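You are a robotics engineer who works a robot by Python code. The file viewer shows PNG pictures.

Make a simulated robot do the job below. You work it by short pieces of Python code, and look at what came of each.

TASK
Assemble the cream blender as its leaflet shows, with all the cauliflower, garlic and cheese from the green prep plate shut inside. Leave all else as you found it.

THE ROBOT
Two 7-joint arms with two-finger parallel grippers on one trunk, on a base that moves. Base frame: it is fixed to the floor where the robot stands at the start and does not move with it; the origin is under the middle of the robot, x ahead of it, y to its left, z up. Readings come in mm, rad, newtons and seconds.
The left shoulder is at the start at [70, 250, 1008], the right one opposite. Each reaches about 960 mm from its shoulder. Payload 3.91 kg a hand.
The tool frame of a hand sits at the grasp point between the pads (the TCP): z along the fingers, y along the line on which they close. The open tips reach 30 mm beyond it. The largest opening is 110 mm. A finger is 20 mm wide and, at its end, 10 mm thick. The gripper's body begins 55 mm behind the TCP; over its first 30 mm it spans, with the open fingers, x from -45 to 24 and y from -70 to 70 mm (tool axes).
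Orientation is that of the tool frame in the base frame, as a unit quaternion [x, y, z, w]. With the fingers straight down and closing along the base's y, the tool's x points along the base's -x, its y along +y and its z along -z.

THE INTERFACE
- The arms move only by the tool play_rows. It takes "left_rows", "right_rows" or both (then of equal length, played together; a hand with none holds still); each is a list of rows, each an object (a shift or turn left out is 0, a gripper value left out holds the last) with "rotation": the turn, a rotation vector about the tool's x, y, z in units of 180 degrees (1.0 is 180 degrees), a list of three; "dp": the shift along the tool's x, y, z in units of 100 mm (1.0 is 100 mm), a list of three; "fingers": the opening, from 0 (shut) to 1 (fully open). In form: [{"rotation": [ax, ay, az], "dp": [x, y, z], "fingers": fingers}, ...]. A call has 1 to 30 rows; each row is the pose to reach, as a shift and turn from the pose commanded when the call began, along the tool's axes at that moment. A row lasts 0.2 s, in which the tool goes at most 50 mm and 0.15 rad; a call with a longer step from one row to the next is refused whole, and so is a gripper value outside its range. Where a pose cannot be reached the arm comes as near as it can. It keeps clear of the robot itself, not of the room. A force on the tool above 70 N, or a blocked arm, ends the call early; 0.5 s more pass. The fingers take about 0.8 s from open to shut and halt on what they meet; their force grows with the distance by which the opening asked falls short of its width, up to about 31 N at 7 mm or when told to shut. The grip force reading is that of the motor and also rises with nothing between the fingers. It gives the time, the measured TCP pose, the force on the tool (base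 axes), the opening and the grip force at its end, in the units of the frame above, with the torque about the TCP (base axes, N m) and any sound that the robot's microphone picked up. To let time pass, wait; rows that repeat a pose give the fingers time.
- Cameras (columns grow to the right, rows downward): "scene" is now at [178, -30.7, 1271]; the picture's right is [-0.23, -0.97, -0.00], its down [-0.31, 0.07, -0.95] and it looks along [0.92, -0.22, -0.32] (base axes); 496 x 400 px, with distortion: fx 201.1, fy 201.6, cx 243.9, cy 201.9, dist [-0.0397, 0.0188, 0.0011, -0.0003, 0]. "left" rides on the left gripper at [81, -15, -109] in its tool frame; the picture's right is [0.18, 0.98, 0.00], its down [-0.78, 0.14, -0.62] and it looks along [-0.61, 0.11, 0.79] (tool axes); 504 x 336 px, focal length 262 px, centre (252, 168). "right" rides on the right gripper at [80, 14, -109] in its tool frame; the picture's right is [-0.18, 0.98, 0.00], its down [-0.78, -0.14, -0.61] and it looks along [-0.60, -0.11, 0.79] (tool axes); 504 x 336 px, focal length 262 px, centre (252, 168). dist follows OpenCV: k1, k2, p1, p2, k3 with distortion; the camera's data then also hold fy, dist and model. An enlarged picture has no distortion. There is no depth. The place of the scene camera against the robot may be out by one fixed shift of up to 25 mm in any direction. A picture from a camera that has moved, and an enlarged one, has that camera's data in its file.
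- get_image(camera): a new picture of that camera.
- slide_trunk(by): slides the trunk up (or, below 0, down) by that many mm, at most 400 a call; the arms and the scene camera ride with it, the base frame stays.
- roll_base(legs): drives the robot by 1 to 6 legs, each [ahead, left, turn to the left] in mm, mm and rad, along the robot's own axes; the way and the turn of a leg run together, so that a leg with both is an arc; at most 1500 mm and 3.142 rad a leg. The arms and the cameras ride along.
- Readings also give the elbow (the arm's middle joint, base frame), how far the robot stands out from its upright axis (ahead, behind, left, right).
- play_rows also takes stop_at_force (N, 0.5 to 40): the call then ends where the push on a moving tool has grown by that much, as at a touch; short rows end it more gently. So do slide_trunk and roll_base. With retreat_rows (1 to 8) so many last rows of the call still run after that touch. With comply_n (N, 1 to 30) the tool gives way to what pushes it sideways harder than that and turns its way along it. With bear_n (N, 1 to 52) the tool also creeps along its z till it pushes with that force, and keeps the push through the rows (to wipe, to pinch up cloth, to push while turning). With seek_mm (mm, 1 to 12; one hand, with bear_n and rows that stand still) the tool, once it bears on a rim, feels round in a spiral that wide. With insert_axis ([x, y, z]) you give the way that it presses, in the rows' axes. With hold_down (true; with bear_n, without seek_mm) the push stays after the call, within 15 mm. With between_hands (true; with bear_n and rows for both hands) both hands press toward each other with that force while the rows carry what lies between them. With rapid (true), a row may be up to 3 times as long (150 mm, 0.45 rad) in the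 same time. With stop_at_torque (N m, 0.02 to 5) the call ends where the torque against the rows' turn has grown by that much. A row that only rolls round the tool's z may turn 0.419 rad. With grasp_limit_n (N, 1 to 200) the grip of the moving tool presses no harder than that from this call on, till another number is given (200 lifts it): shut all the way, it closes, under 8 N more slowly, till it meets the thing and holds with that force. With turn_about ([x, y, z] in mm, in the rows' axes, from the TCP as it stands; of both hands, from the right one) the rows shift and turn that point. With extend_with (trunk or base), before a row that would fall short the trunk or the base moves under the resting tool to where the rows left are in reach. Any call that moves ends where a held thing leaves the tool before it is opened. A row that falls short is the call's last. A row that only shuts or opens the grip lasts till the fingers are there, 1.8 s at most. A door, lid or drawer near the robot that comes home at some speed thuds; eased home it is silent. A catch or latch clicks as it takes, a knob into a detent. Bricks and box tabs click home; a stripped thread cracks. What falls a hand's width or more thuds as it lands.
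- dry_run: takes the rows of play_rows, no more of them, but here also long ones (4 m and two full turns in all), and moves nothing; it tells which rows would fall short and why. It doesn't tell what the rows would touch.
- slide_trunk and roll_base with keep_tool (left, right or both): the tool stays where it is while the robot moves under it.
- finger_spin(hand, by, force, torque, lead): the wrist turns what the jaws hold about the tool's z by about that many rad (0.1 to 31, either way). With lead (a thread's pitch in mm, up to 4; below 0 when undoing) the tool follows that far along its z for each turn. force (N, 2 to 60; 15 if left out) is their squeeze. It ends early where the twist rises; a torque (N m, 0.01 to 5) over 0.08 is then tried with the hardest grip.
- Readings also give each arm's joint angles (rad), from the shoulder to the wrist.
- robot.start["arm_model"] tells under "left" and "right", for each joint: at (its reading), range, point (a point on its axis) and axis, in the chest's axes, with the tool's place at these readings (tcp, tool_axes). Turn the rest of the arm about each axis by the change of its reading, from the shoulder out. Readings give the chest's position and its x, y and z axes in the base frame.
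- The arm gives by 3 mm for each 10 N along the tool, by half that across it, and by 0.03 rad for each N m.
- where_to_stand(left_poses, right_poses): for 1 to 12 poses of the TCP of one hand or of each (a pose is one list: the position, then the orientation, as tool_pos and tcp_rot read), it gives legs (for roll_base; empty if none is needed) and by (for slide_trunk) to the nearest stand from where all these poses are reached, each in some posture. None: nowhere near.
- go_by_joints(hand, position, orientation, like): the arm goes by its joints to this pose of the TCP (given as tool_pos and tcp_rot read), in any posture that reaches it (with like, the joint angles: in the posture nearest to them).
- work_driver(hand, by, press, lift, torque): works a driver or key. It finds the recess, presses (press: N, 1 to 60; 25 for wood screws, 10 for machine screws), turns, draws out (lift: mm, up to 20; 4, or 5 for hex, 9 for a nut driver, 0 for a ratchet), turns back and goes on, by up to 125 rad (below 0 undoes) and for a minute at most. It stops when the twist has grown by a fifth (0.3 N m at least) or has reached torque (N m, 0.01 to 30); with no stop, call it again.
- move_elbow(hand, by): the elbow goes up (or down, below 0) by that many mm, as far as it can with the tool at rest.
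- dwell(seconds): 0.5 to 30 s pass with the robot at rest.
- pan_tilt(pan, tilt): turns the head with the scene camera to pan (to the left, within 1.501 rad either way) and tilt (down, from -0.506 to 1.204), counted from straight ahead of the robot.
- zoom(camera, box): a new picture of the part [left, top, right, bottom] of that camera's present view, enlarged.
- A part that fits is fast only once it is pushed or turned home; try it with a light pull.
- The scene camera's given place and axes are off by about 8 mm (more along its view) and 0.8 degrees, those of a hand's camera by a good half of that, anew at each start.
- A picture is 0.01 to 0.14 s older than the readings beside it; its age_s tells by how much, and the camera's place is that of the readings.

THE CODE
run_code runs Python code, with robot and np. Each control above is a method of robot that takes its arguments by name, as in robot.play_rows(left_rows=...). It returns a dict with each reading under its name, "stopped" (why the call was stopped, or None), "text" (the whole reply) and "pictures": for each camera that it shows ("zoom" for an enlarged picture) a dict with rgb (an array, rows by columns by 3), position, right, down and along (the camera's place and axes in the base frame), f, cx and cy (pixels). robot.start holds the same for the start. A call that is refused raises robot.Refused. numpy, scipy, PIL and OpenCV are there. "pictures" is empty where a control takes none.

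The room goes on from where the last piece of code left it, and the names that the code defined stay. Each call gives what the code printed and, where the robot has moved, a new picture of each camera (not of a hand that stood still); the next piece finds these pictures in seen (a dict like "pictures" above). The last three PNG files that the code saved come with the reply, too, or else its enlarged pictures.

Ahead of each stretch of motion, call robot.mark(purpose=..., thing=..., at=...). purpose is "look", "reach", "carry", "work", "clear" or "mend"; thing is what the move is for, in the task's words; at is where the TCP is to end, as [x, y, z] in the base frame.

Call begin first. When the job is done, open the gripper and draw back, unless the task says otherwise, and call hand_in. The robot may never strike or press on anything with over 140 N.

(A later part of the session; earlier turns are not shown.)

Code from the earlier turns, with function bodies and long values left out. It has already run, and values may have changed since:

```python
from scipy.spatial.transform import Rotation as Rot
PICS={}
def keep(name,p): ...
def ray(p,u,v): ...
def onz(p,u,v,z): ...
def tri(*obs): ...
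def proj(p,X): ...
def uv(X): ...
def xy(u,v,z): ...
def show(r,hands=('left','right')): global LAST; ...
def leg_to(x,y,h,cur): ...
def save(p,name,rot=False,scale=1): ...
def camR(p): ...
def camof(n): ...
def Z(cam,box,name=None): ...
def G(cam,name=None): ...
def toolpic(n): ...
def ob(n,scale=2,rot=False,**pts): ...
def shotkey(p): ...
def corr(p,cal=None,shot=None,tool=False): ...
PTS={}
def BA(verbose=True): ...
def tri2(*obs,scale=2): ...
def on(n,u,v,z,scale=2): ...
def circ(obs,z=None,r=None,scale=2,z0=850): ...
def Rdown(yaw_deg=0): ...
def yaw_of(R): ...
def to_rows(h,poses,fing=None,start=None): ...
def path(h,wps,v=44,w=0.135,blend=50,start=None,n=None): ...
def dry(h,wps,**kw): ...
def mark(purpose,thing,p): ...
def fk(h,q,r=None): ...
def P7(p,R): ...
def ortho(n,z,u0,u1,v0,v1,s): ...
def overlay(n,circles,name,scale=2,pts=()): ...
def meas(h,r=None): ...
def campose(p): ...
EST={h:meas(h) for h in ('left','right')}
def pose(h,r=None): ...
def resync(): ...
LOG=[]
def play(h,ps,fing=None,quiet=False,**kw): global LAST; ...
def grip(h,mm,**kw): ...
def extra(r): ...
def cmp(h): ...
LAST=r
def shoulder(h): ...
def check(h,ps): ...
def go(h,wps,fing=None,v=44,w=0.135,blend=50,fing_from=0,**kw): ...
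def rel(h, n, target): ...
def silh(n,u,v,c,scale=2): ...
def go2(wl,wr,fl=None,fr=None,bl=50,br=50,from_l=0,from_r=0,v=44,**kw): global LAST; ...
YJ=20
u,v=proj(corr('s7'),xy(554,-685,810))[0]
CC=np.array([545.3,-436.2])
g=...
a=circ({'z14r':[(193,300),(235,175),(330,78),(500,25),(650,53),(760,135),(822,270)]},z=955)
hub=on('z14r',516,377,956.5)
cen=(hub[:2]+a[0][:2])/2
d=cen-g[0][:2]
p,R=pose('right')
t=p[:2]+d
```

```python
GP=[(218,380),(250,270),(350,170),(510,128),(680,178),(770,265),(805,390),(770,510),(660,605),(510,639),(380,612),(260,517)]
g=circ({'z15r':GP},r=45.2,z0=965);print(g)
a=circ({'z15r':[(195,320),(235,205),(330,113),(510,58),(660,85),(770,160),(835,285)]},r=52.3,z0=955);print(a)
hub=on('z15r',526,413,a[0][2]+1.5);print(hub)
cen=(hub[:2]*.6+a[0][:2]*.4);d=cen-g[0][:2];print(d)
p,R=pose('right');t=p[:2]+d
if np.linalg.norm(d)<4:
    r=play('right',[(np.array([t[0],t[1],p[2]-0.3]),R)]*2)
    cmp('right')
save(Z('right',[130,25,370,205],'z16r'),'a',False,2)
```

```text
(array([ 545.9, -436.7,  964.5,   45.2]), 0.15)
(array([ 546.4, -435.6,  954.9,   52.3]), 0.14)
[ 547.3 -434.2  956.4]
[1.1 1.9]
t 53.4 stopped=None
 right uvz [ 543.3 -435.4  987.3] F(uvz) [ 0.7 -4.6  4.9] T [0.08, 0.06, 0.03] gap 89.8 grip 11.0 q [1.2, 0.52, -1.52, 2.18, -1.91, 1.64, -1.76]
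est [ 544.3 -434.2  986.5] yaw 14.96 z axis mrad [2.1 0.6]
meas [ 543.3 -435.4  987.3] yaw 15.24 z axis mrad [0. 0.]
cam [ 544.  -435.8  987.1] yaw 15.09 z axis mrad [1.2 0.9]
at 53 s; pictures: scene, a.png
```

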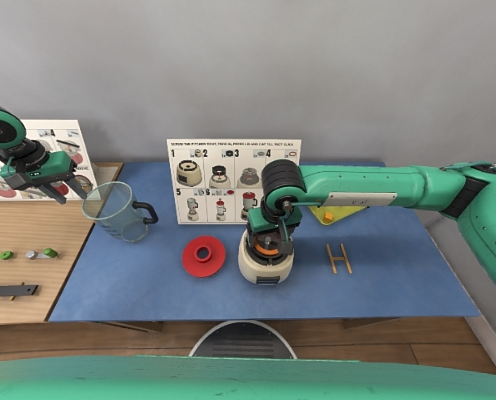

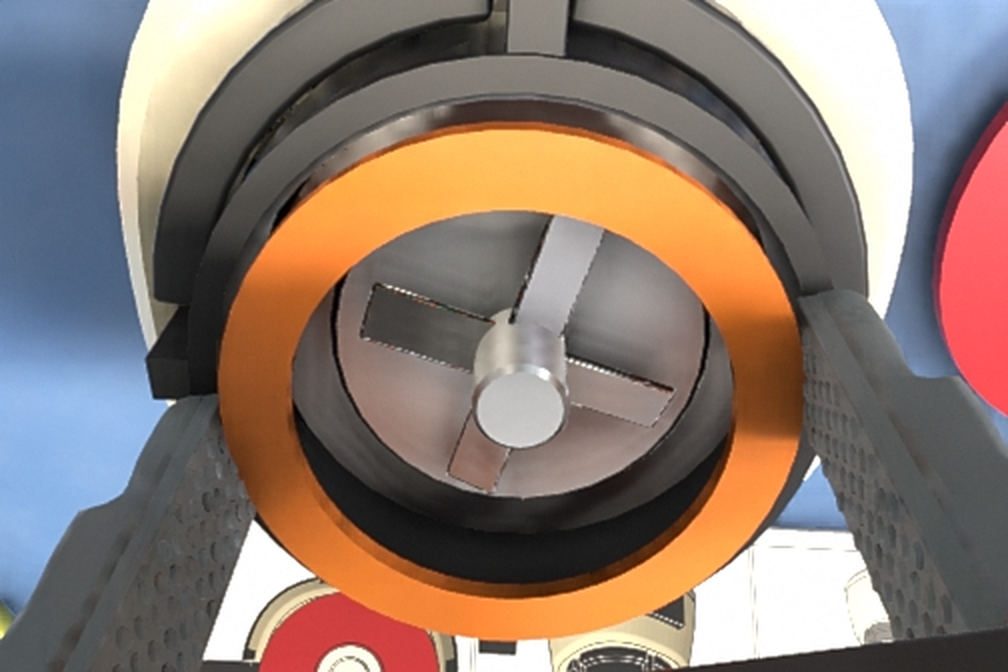

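```python
p,R=pose('right');q=p+[0,0,2.0]
mark('clear','gasket',q)
r=play('right',[(q,R)]*4,[None,None,None,102],grasp_limit_n=200)
save(Z('right',[130,25,370,205],'z17r'),'a',False,2)
u,v=proj(corr('s7'),PTS['hc'])[0]
save(Z('scene',[u-40,v-35,u+40,v+29],'z17s_base'),'b',False,2)
```

```text
t 54.6 stopped=None
 right uvz [ 542.9 -436.5  987.9] F(uvz) [-0.  -0.1  0.3] T [0.02, -0.01, 0.0] gap 101.6 grip 0.0 q [1.21, 0.52, -1.52, 2.18, -1.91, 1.64, -1.76]
    left_mean force : [-0.13, -0.27, -0.2]
    right_mean force : [0.12, -0.03, 0.12]
at 55 s; pictures: scene, right, a.png, b.png
```

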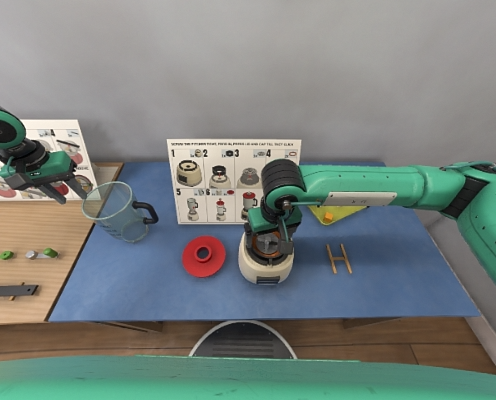

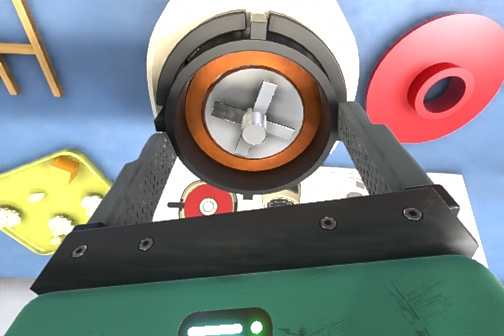

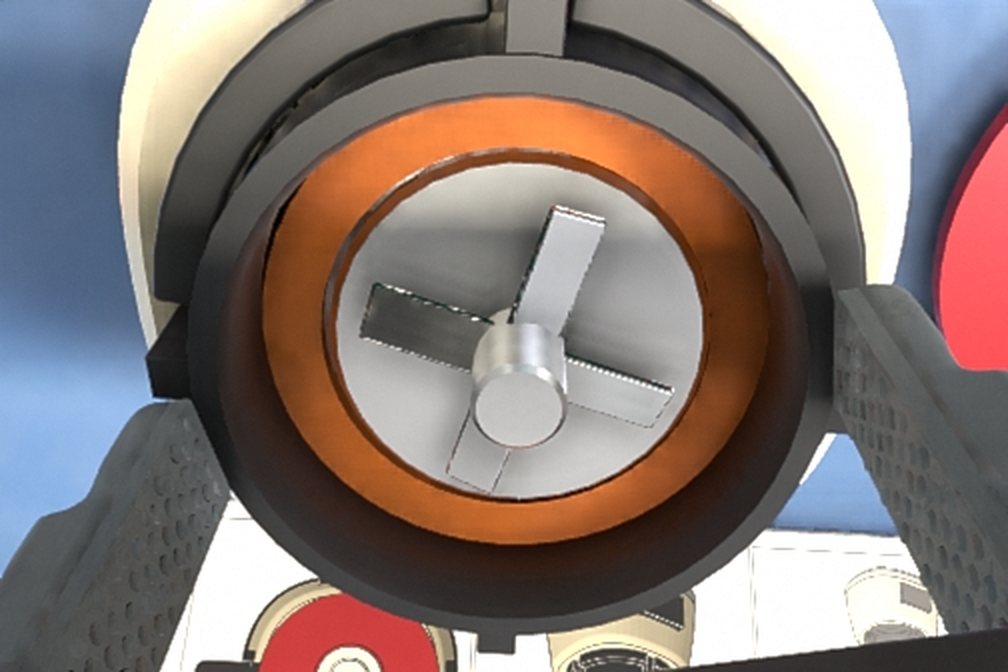

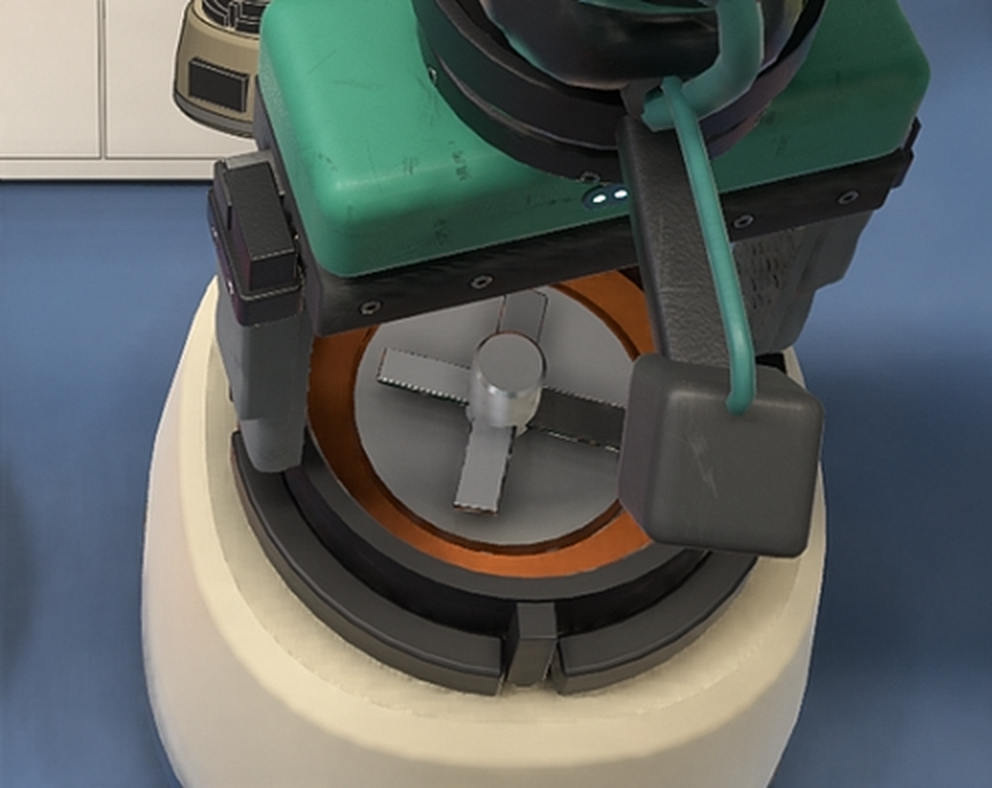

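```python
print('gasket',circ({'z17r':[(262,320),(290,420),(390,510),(520,546),(650,512),(740,425),(769,315),(283,225),(750,225)]},r=45.2,z0=935),circ({'z17r':[(323,315),(370,212),(520,148),(660,200),(712,320),(520,503),(380,445)]},r=34.8,z0=935))
JC=np.array([644.,23.5]);a=np.radians(YJ+90);eo=np.array([np.cos(a),np.sin(a)])
RJ=Rdown(YJ)*Rot.from_euler('x',2.7,degrees=True)
P1=np.r_[JC+67*eo,1025];P2=np.r_[JC+64.9*eo,966]
p,R=pose('right')
mark('reach','pitcher',P2)
r=go2([(P1,RJ),(P2,RJ)],[((p[0],p[1],1045),R),((600,-650,1090),None),((830,-730,1090),Rdown(35))],br=[25,70],fl=30,fr=70,from_r=3)
cmp('left')
save(Z('left',[0,0,330,220],'z18l'),'a',False,2)
save(Z('right',[250,0,504,200],'z18r'),'b',False,2)
```

```text
gasket (array([ 546.5, -433.9,  935.5,   45.2]), 0.36) (array([ 546. , -433.5,  935.1,   34.8]), 0.3)
  rows 13 wrist dist 452..471 
  rows 13 wrist dist 367..625 right hand would fall short: row 11, 12, 13 (row 11: joint 7 at its end (1 is at the shoulder); short by 14.0 mm and 0.017 rad; another posture of the arm reaches the last pose; with extend_with the robot looks for a place from which the rows are in reach)
Traceback (most recent call last):
  File "code41", line 8, in <module>
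    r=go2([(P1,RJ),(P2,RJ)],[((p[0],p[1],1045),R),((600,-650,1090),None),((830,-730,1090),Rdown(35))],br=[25,70],fl=30,fr=70,from_r=3)
  File "code34", line 11, in go2
    if not(check('left',pl) and check('right',pr)): raise Exception('reach')
                                                    ^^^^^^^^^^^^^^^^^^^^^^^^
Exception: reach
at 55 s; pictures: scene
```

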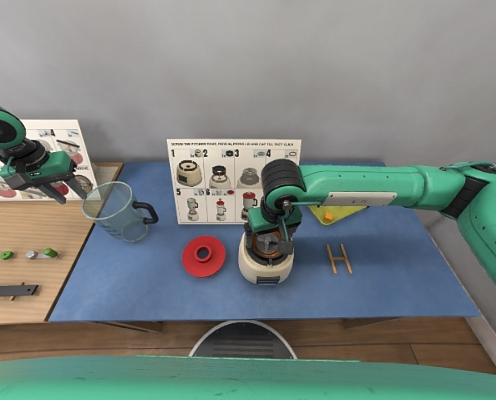

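```python
r=go2([(P1,RJ),(P2,RJ)],[((p[0],p[1],1045),R),((600,-650,1090),None),((835,-720,1090),Rdown(8))],br=[25,70],fl=30,fr=70,from_r=3)
cmp('left')
save(Z('left',[0,0,330,220],'z18l'),'a',False,2)
save(Z('right',[250,0,504,200],'z18r'),'b',False,2)
```

```text
rows 13 wrist dist 452..471 
  rows 13 wrist dist 367..629 
t 58.3 stopped=None
 left uvz [622.3  83.8 966.2] F(uvz) [-0.1 -0.2  0.2] T [0.01, -0.01, 0.02] gap 30.3 grip 0.1 q [1.21, 1.4, -1.52, 1.94, 1.43, -1.27, 0.92]
 right uvz [ 835.6 -720.  1087.3] F(uvz) [-0.1 -0.1  0.6] T [-0.03, -0.02, 0.01] gap 69.6 grip 0.0 q [1.41, 0.78, -1.32, 1.36, -1.71, 1.68, -2.73]
est [622.   84.2 966.1] yaw 20.08 z axis mrad [ 17.2 -42.9]
meas [622.3  83.8 966.2] yaw 20.24 z axis mrad [ 19.2 -40.4]
cam [623.   83.7 966.8] yaw 20.21 z axis mrad [ 17.5 -43. ]
at 58 s; pictures: scene, right, left, a.png, b.png
```

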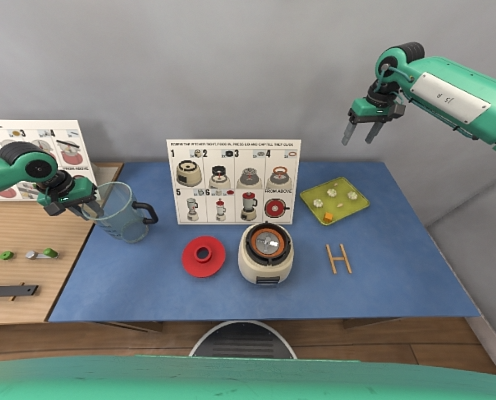

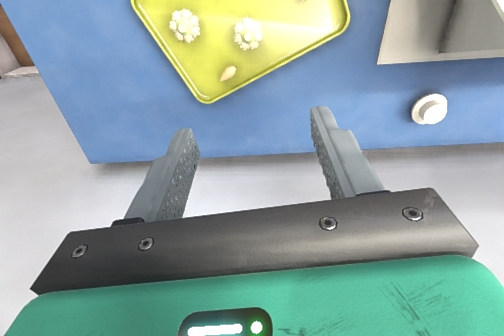

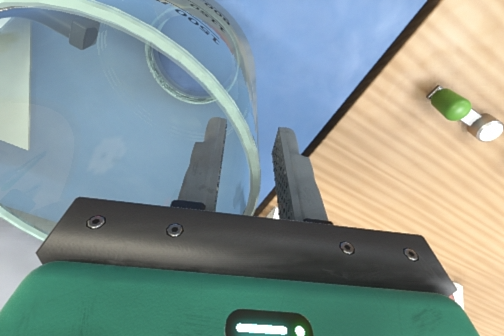

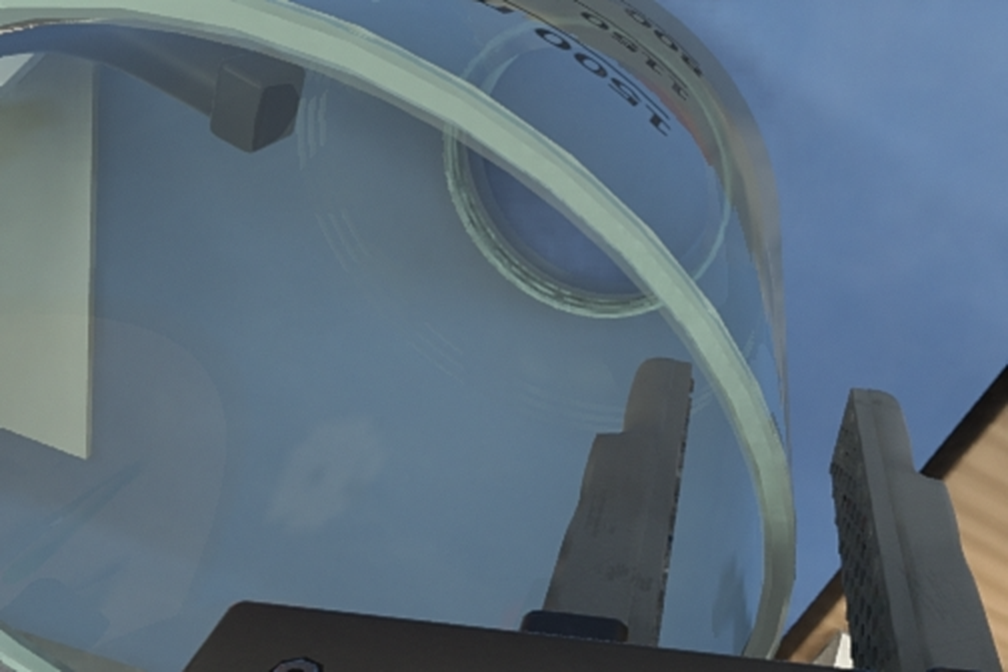

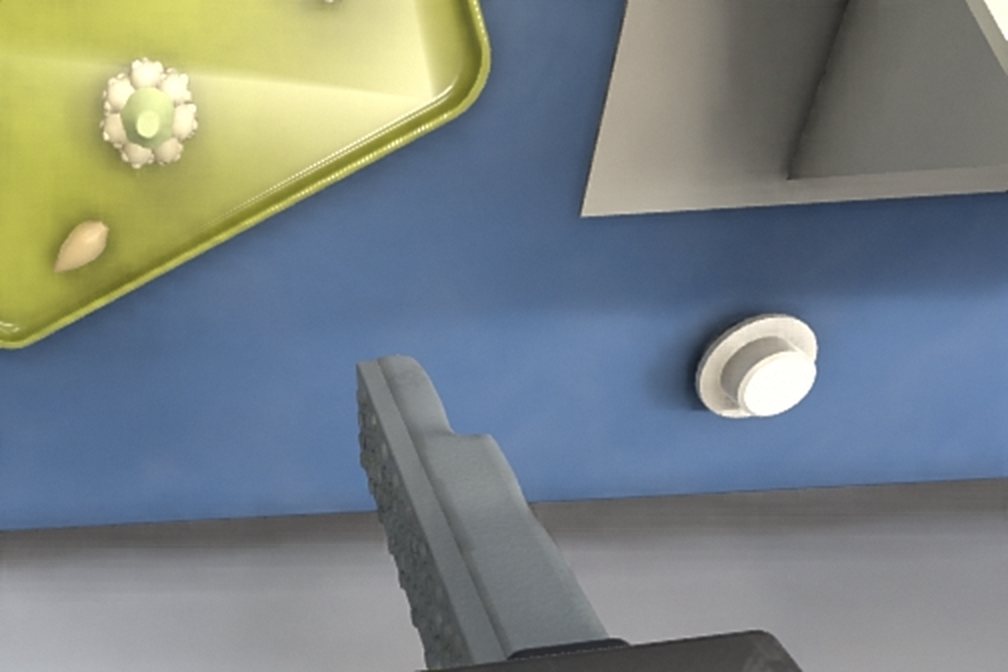

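```python
save(Z('right',[395,85,465,132],'z18r_cap'),'b',False,2)
Z('right',[150,0,300,100],'z18r_food');G('right','s18r')
print('cap',on('z18r',756,366,812),'plate corner',on('z18r',582,217,802),'edge',on('z18r',760,490,799))
print(circ({'z18l':[(280,3),(460,76),(580,165),(700,290),(775,425),(795,520),(794,590),(778,655)]},z=991.5,r=68.5))
r=grip('left',0)
cmp('left')
save(Z('left',[0,0,330,220],'z19l'),'a',False,2)
```

```text
cap [ 945.1 -449.   812. ] plate corner [ 876.7 -542.   802. ] edge [1023.7 -411.8  799. ]
(array([645. ,  24.3, 991.5,  68.5]), 0.27)
t 59.2 stopped=None
 left uvz [622.1  83.6 966.2] F(uvz) [-2.4 -0.2  1.4] T [-0.01, 0.05, -0.15] gap 5.2 grip 31.2 q [1.21, 1.4, -1.52, 1.94, 1.43, -1.27, 0.91]
    left_mean force : [-1.11, -0.82, 0.04]
    right_mean force : [-0.22, 0.03, 0.23]
est [622.   84.  966.1] yaw 19.97 z axis mrad [ 17.1 -42.7]
meas [622.1  83.6 966.2] yaw 19.77 z axis mrad [ 17.  -42.4]
cam [622.   83.  967.2] yaw 19.82 z axis mrad [ 16.6 -40.3]
at 59 s; pictures: scene, left, b.png, a.png
```

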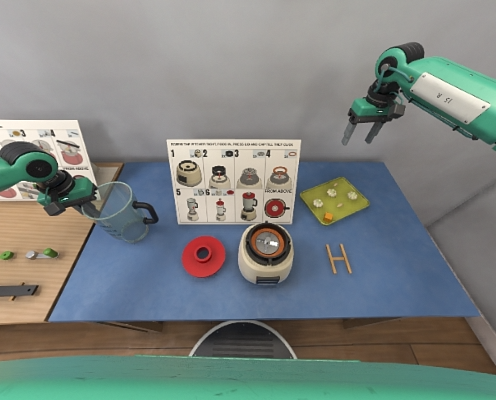

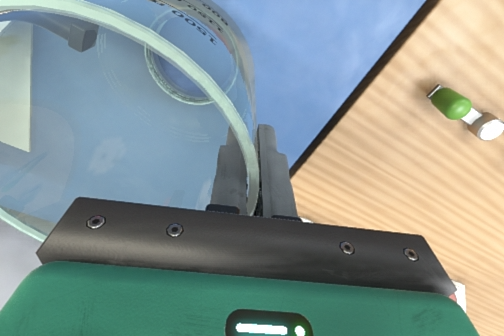

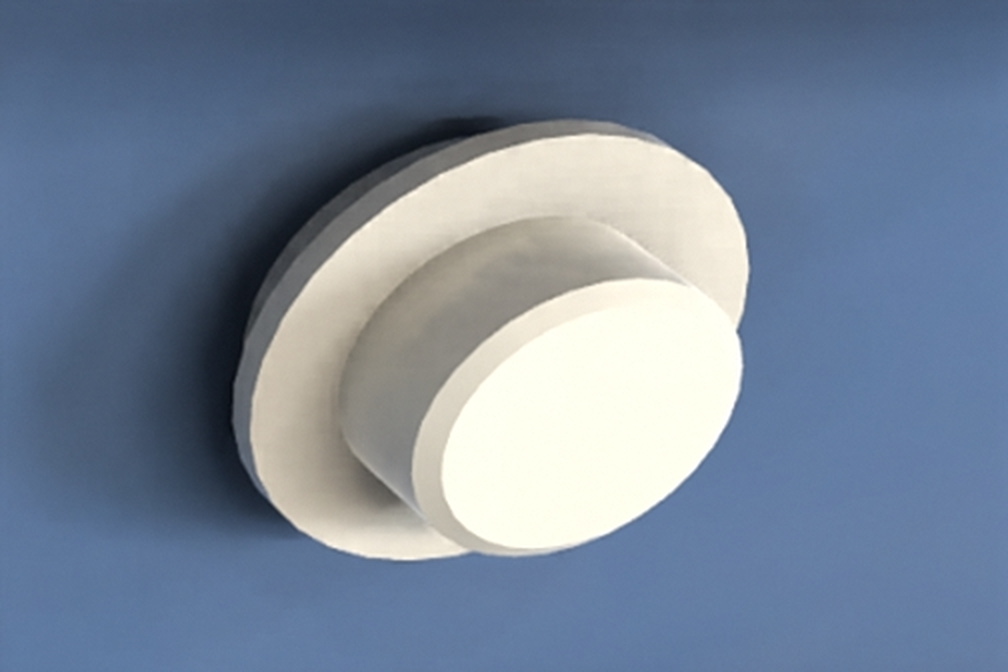

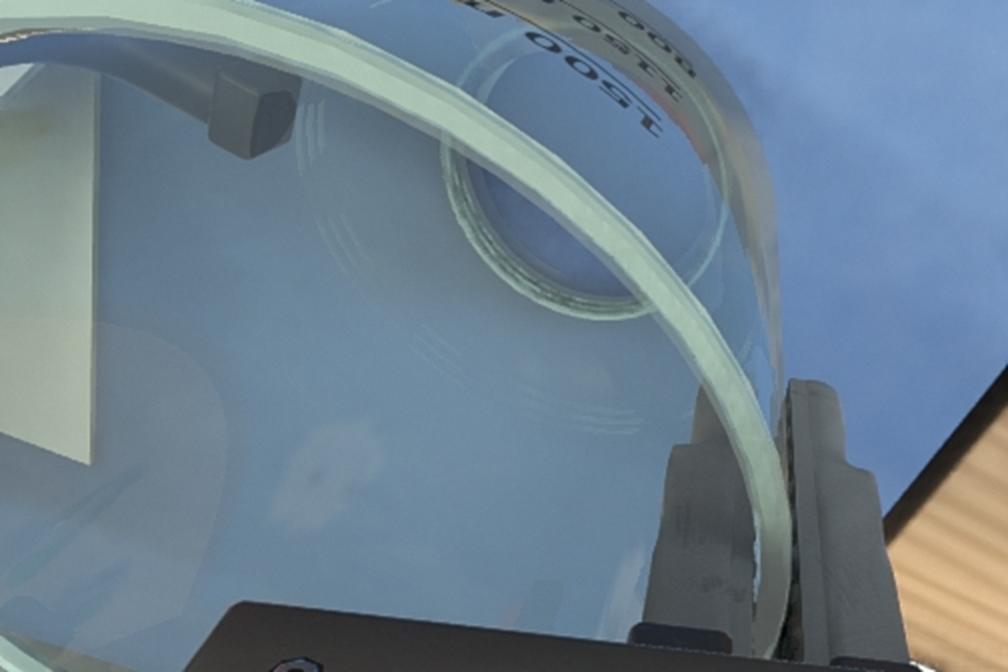

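```python
pg,Rg=campose(PICS['z19l'])
mark('carry','pitcher',(520,-375,1135))
r=show(robot.slide_trunk(by=100));resync()
cmp('left')
save(Z('left',[0,0,330,220],'z20l'),'a',False,2)
G('scene','s20');u,v=proj(corr('s20'),xy(644,23,1000))[0]
save(Z('scene',[u-60,v-48,u+60,v+48],'z20s'),'b',False,2)
save(Z('right',[150,0,450,200],'z20r'),'c',False,2)
u,v=proj(corr(G('right','s20r')),xy(945,-449,815))[0]
Z('right',[u-30,v-20,u+30,v+20],'z20r_cap');
```

```text
t 61.0 stopped=None
 left uvz [ 622.9   85.3 1067.5] F(uvz) [-0.5  0.3 -8.8] T [0.51, 0.42, 0.03] gap 5.2 grip 30.7 q [1.25, 1.41, -1.57, 1.94, 1.44, -1.26, 0.91]
 right uvz [ 836.  -719.6 1187.1] F(uvz) [-0.1 -0.6 -0.8] T [-0.01, 0.01, -0.03] gap 69.6 grip 0.0 q [1.41, 0.79, -1.33, 1.36, -1.71, 1.68, -2.73]
est [ 622.9   85.3 1067.5] yaw 19.99 z axis mrad [ 16.9 -46.4]
meas [ 622.9   85.3 1067.5] yaw 19.99 z axis mrad [ 16.9 -46.4]
cam [ 624.5   84.8 1066.5] yaw 19.98 z axis mrad [ 14.9 -47.2]
at 61 s; pictures: scene, right, left, a.png, b.png, c.png
```

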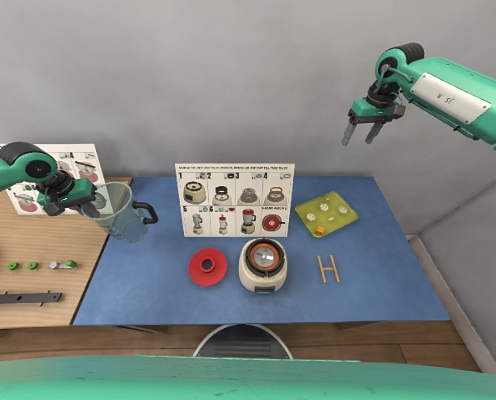

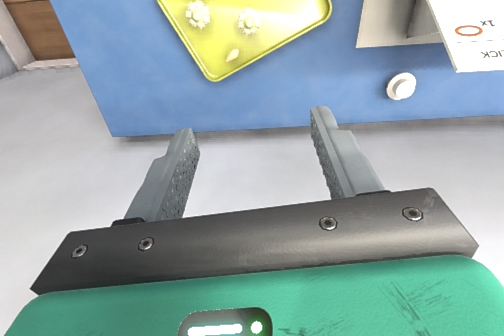

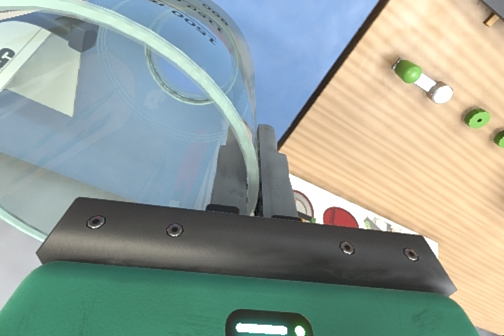

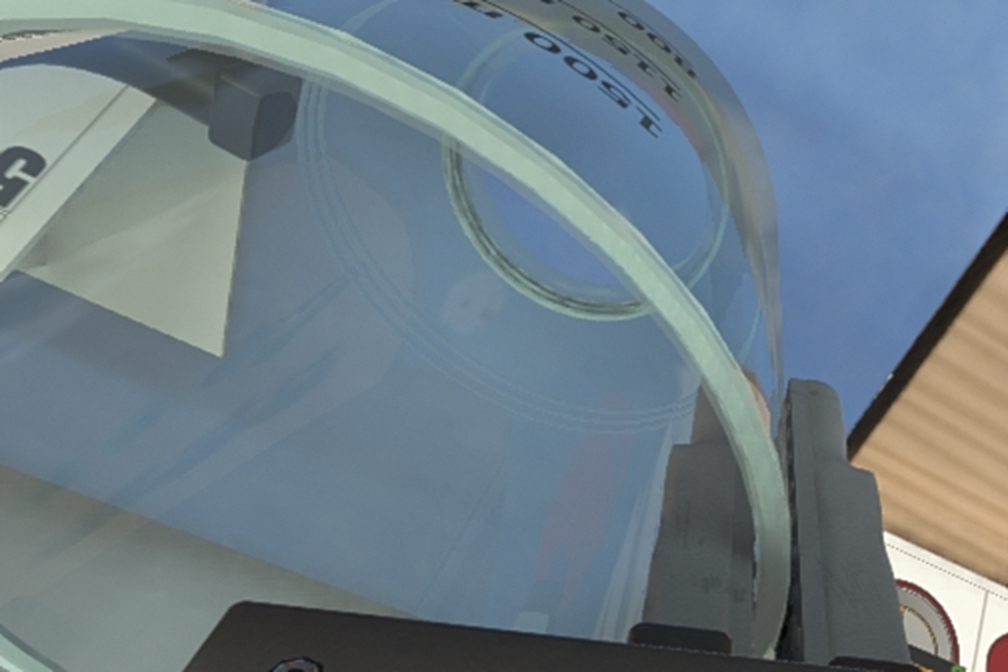

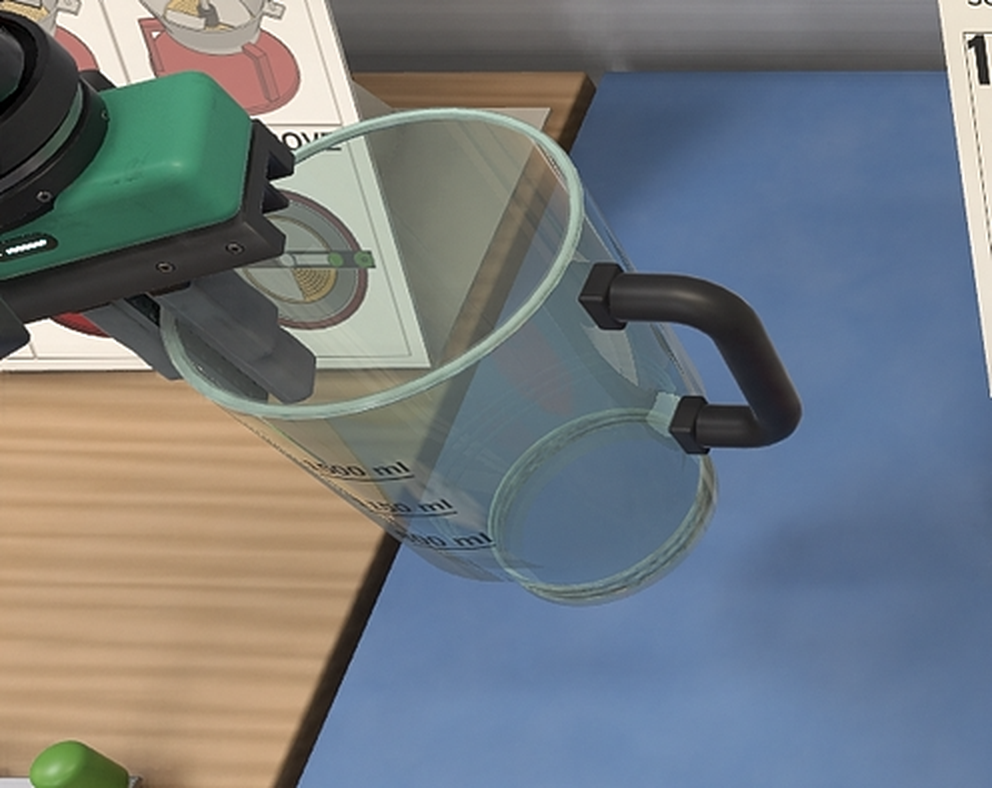

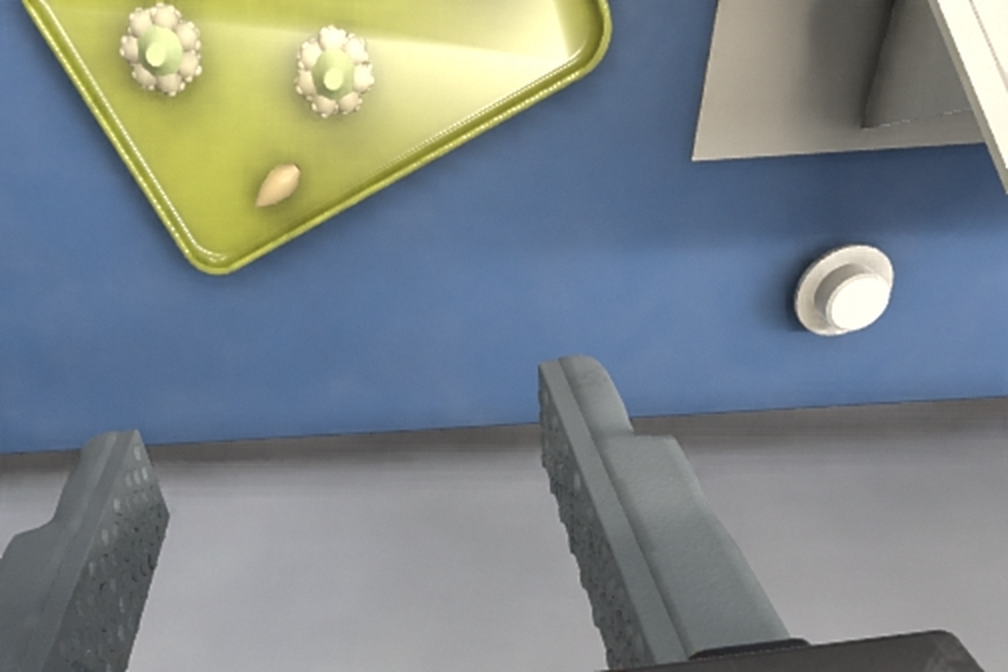

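```python
NECK=[(442,160),(455,210),(490,265),(545,305),(600,320),(640,316),(700,275),(722,235),(730,190)]
print(circ({'z19l':[(441,160),(453,210),(489,265),(545,305),(600,320),(640,315),(700,275),(722,235),(730,190)]},z=819))
print(circ({'z18l':[(443,155),(456,205),(492,262),(545,301),(600,317),(640,313),(700,275),(724,232),(732,185)]},z=819))
print(circ({'z12l':[(486,100),(500,160),(550,217),(610,237),(670,220),(705,180),(500,40)]},z=819))
n20=circ({'z20l':NECK},z=819+99.3)[0];print(n20)
p2,R2=campose(PICS['z20l'])
AX_t=Rg.inv().apply([0,0,1.])
B_t=R2.inv().apply(n20[:3]-p2)-20*AX_t
print(B_t,AX_t*1000,Rg.inv().apply(np.array([644.5,23.5,799])-pg))
Rj0=Rot.from_euler('z',-yaw_of(Rg),degrees=True)*Rg
def jarpose(b,yaw):
    R=Rot.from_euler('z',yaw,degrees=True)*Rj0
    return np.array(b,float)-R.apply(B_t),R
CC=np.array([545.8,-435.6])
Y0=50
wps=[jarpose((625,-60,975),27),jarpose((575,-280,1005),42),jarpose((*CC,1000),Y0),jarpose((*CC,965),Y0)]
ps=path('left',wps)+[jarpose((*CC,945),y) for y in np.arange(Y0,-270,-20)]
print(check('left',ps))
mark('carry','pitcher',jarpose((*CC,945),Y0)[0])
r=go('left',wps,v=35,blend=[50,50,25])
cmp('left')
Z('left',[100,0,310,140],'z21l')
overlay('z21l',[(CC[0],CC[1],955,52.3),(CC[0],CC[1],955,47.7)],'a')
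u,v=proj(corr('s20'),xy(*CC,990))[0]
save(Z('scene',[u-45,v-36,u+45,v+36],'z21s'),'b',False,2)
```

```text
(array([642.8,  23.2, 819. ,  44.8]), 0.2)
(array([642.9,  24. , 819. ,  44.5]), 0.2)
(array([644.4,  23.9, 819. ,  45. ]), 0.18)
[645.3  24.2 918.3  44.6]
[  0.8 -55.8 171.1] [  -1.9  -43.5 -999.1] [ -0.6 -56.2 170.8]
  rows 30 wrist dist 324..529 
True
  rows 18 wrist dist 324..458 
t 65.8 stopped=None
 left uvz [ 497.8 -398.3 1131.6] F(uvz) [ 0.3 -0.9 -7.6] T [0.2, 0.6, 0.05] gap 5.2 grip 30.9 q [1.36, 0.26, -1.58, 2.21, 1.32, -1.63, 2.82]
est [ 497.7 -394.6 1133.5] yaw 50.00 z axis mrad [ 34.5 -26.5]
meas [ 497.8 -398.3 1131.6] yaw 49.85 z axis mrad [ 38.1 -21.6]
cam [ 498.2 -398.5 1132.3] yaw 49.87 z axis mrad [ 38.6 -19.8]
at 66 s; pictures: scene, left, a.png, b.png
```

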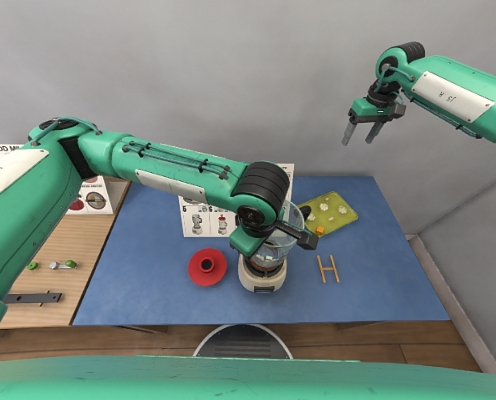

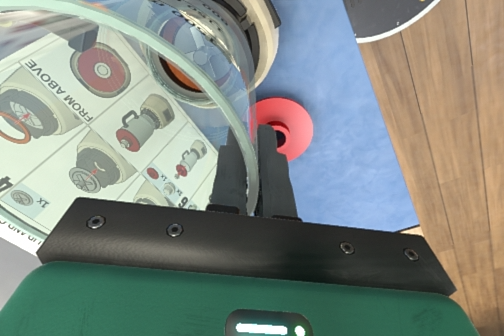

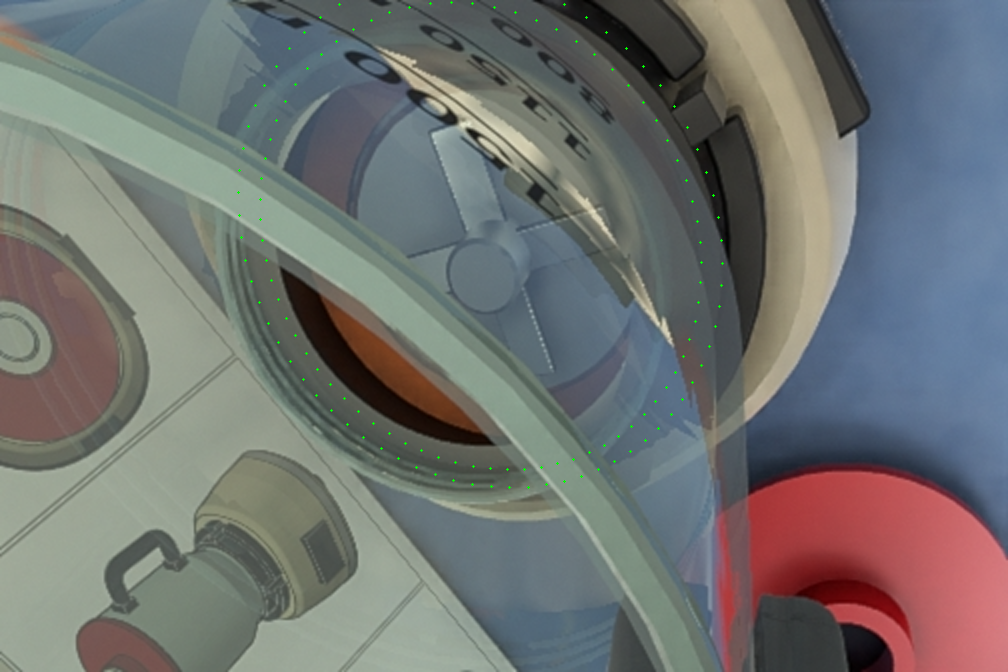

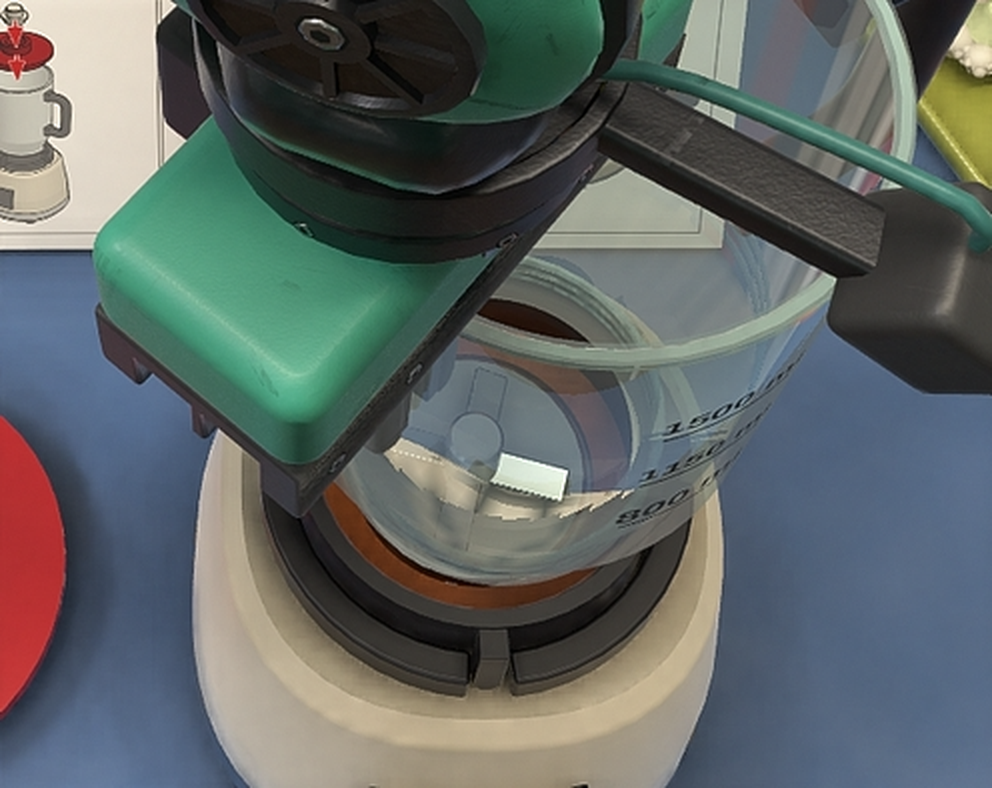

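```python
a=circ({'z21l':[(280,268),(320,360),(400,425),(490,443)]},z=955,r=47.7);print(a,on('z21l',482,275,956.5))
pc,Rc=campose(PICS['z21l']);B=pc+Rc.apply(B_t);print('bottom',B,'axis',Rc.apply(AX_t)*1000)
print(circ({'z21l':[(217,250),(245,345),(310,430),(400,488),(470,502),(530,495),(665,340)]},z=B[2]+20))
print('scene hub',on('z21s',477,438,956.5),circ({'z21s':[(480,257),(540,268),(600,310),(636,370),(640,430)]},z=B[2]+20,r=44.7))
print([ (l[2][0]-l[1][0]) for l in LOG if l[0]=='left'])
overlay('z21l',[(B[0],B[1],B[2]+20,44.7),(B[0],B[1],B[2],41)],'a')
overlay('z21s',[(B[0],B[1],B[2]+20,44.7),(B[0],B[1],B[2]+192.5,68.5),(CC[0],CC[1],955,52.3)],'b')
```

```text
(array([ 542.7, -439.6,  955. ,   47.7]), 1.34) [ 547.1 -433.6  956.5]
bottom [ 546.9 -438.4  963.7] axis [  -4.2   -6.8 1000. ]
(array([ 546.3, -438. ,  983.7,   44.5]), 0.24)
scene hub [ 546.2 -436.2  956.5] (array([ 545. , -434. ,  983.7,   44.7]), 0.6)
[array([ 3.4,  2.2, -0.1]), array([ 1.3, -0.3,  2.9]), array([-0.1,  0.1, -0.4]), array([   7.6, -321.1,  158.6]), array([ 2.5,  1.8, -2. ]), array([3.1, 0.4, 0.1]), array([2. , 0.1, 0.4]), array([ 1. , -0.7,  1. ]), array([0.3, 2.2, 6.3]), array([-1.5, -1. , -0.6]), array([ 0. , -0.6,  0.1]), array([ 0.1, -3.7, -1.9])]
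at 66 s; pictures: a.png, b.png
```

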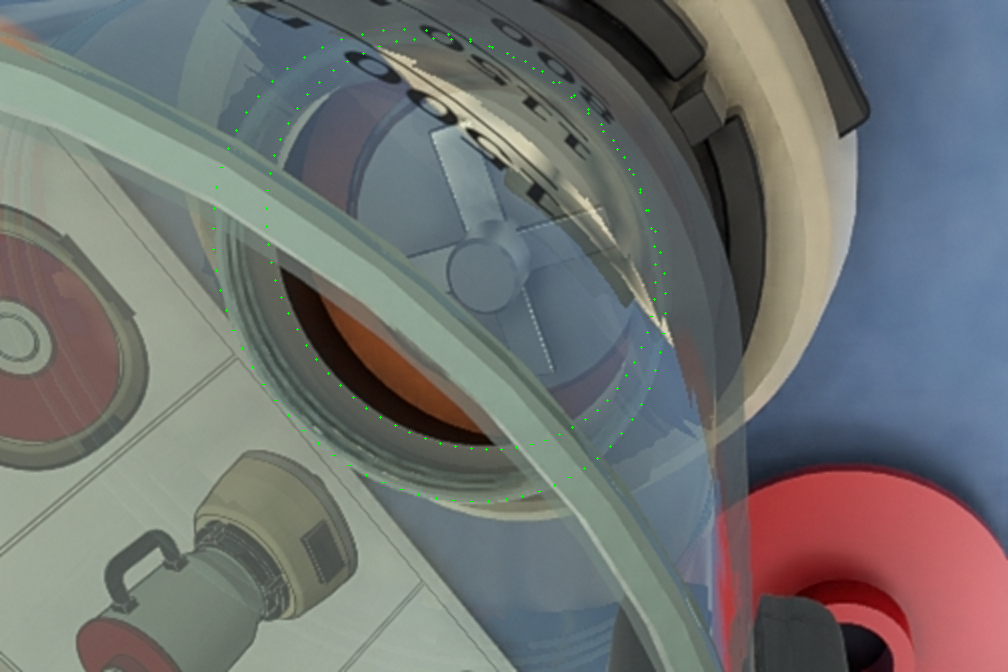

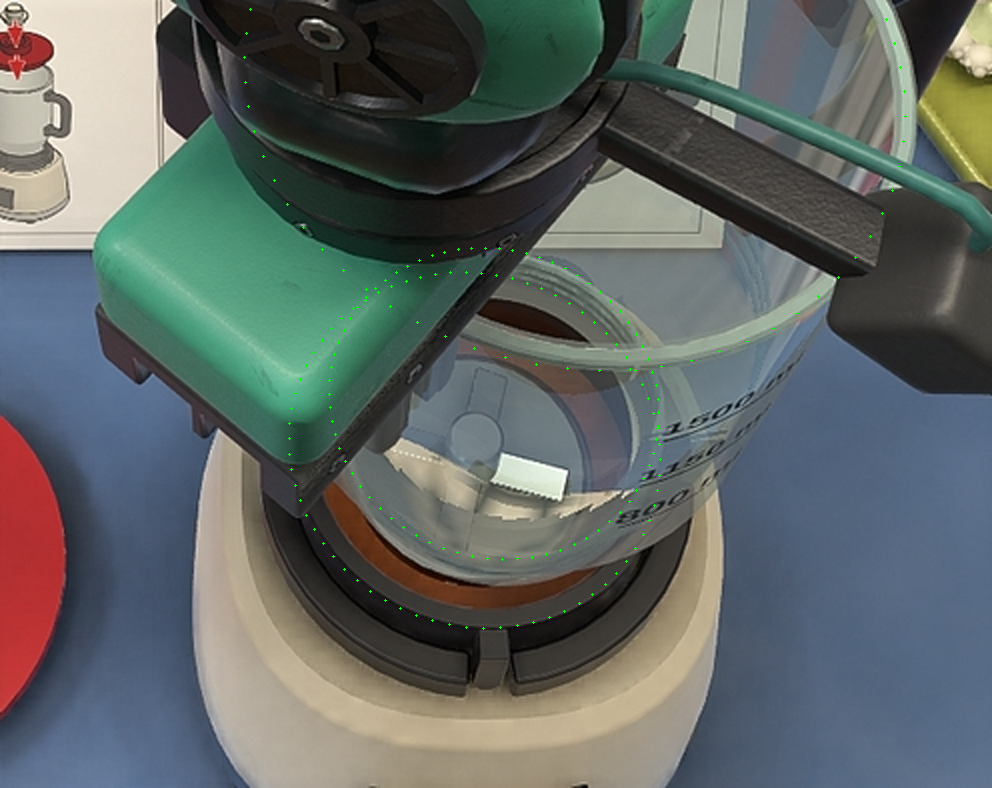

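```python
EST['left']=campose(PICS['z21l'])
CJ=np.array([546.5,-435.0])
def jarstate():
    pc,Rc=campose(G('left'));m=meas('left')
    print('jar bottom cam',pc+Rc.apply(B_t),'meas',m[0]+m[1].apply(B_t),'axis mrad',Rc.apply(AX_t)[:2]*1000,'yaw %.1f'%yaw_of(Rc))
r=go('left',[jarpose((*CJ,959),Y0),jarpose((*CJ,934),Y0)],v=4,blend=1,stop_at_force=5)
jarstate()
save(Z('left',[100,0,310,140],'z22l'),'a',False,2)
u,v=proj(corr('s20'),xy(*CC,990))[0]
save(Z('scene',[u-45,v-36,u+45,v+36],'z22s'),'b',False,2)
```

```text
rows 10 wrist dist 385..390 
t 68.2 stopped=stopped in row 9 (left hand): the force on the tool changed by as much as was asked; the commanded pose now lies on the row's line, as far along as the tool got
 left uvz [ 496.7 -392.2 1110. ] F(uvz) [ 0.6 -1.5 -8.1] T [0.17, 0.4, -0.06] gap 5.2 grip 31.5 q [1.32, 0.3, -1.61, 2.22, 1.26, -1.6, 2.8]
    stopped in row 9 (left hand) : the force on the tool changed by as much as was asked; the commanded pose now lies on the row's line, as far along as the tool got
jar bottom cam [ 546.9 -433.9  941.8] meas [ 544.6 -435.1  941.9] axis mrad [ 1.5 10.3] yaw 50.1
at 68 s; pictures: scene, left, a.png, b.png
```

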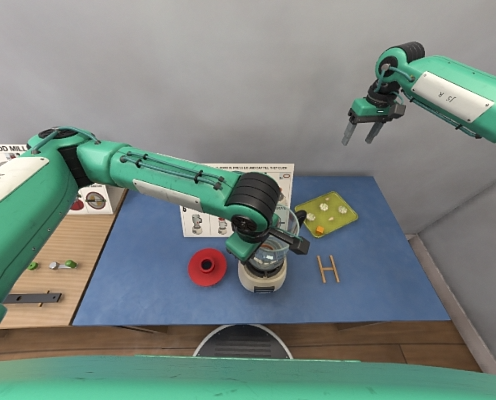

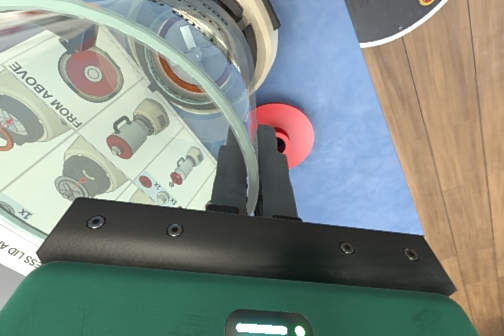

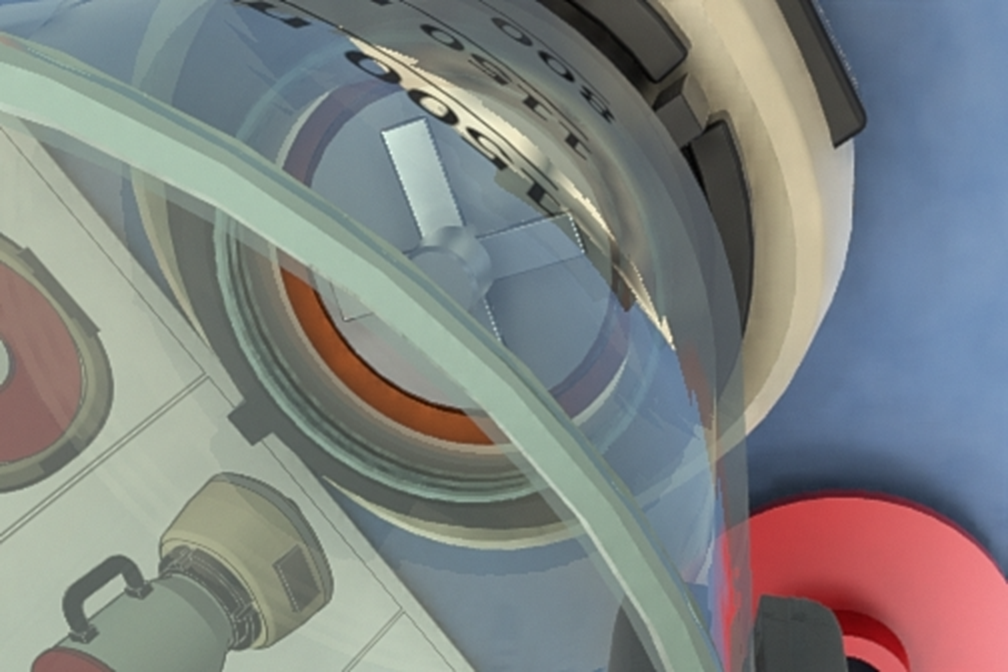

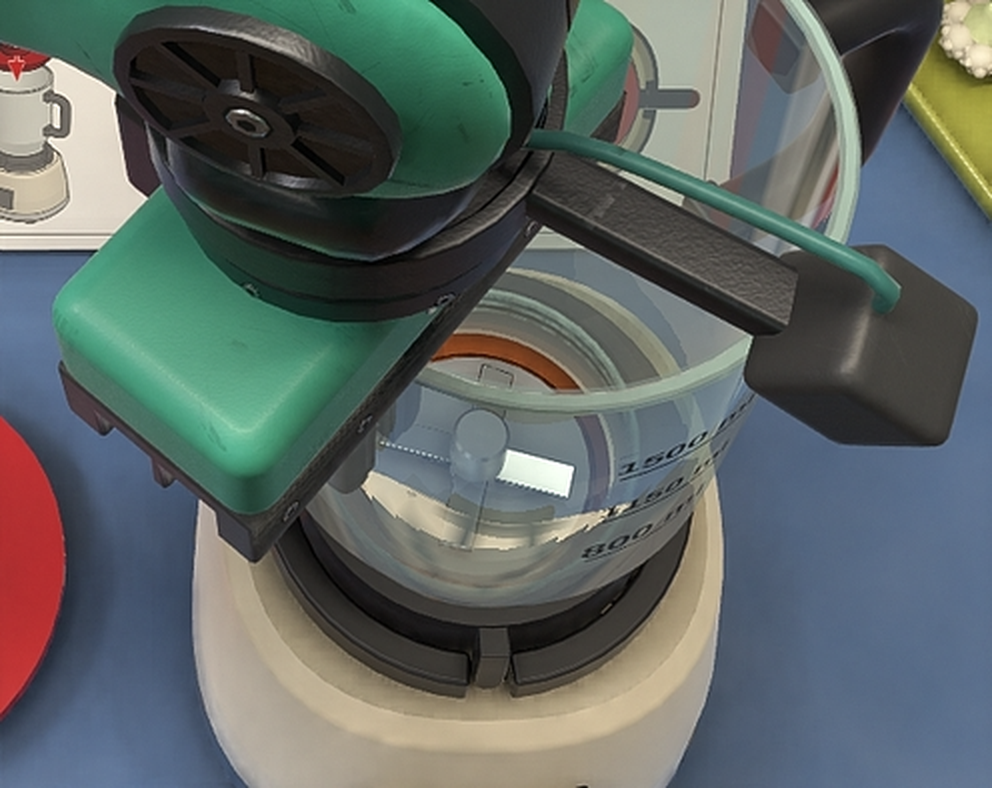

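```python
C_t=B_t+167*AX_t
def jtorque(r=None):
    r=r or LAST;F=uv(r['left_wrist_force']);T=uv(r['left_torque']);p,R=meas('left',r);c=R.apply(C_t)
    Tc=T-np.cross(c/1000,F);print('  F',F,'T about axis point',np.round(Tc,2).tolist(),'T tcp',np.round(T,2).tolist())
def screw(y0,y1,z0,z1,c0,c1=None,step=7.5,**kw):
    c1=c0 if c1 is None else c1
    n=int(np.ceil(abs(y1-y0)/step))+1;w=np.ones(n);w[0]=w[-1]=.5;s=np.cumsum(w)/w.sum()
    ps=[jarpose((*(np.array(c0)*(1-t)+np.array(c1)*t),z0+(z1-z0)*t),y0+(y1-y0)*t) for t in s]
    rows=to_rows('left',ps)
    for row in rows:
        row['dp']=(np.array(row['dp'])+(Rot.from_rotvec(np.array(row['rotation'])*np.pi).apply(C_t)-C_t)/100).tolist()
    r=robot.play_rows(left_rows=rows,turn_about=C_t.tolist(),**kw);show(r,('left',));extra(r)
    EST['left']=meas('left') if r['stopped'] else ps[-1]
    jtorque(r);jarstate();return r
def jpics(n):
    save(Z('left',[100,0,310,140],n+'l'),'a',False,2)
    u,v=proj(corr('s20'),xy(*CC,990))[0]
    save(Z('scene',[u-45,v-36,u+45,v+36],n+'s'),'b',False,2)
m=meas('left');c=campose(PICS['z22l']);EST['left']=((m[0]+c[0])/2,Rot.concatenate([m[1],c[1]]).mean())
CJ=np.array([546.0,-435.3])
mark('work','screw the pitcher into the collar',jarpose((*CJ,936),-60)[0])
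r=screw(50,-60,938.3,937,CJ,stop_at_torque=0.5)
jpics('z23')
```

```text
t 71.8 stopped=None
 left uvz [ 601.3 -403.2 1108. ] F(uvz) [ 1.  -0.3 -0.3] T [-0.17, 0.2, -0.04] gap 5.2 grip 30.4 q [1.47, 0.3, -1.69, 1.91, 1.46, -1.44, 0.59]
  F [ 1.  -0.3 -0.3] T about axis point [-0.09, 0.27, -0.09] T tcp [-0.08, 0.25, -0.04]
jar bottom cam [ 544.9 -435.6  938.9] meas [ 546.7 -434.8  939.4] axis mrad [-0.4  1.3] yaw -59.9
at 72 s; pictures: scene, left, a.png, b.png
```

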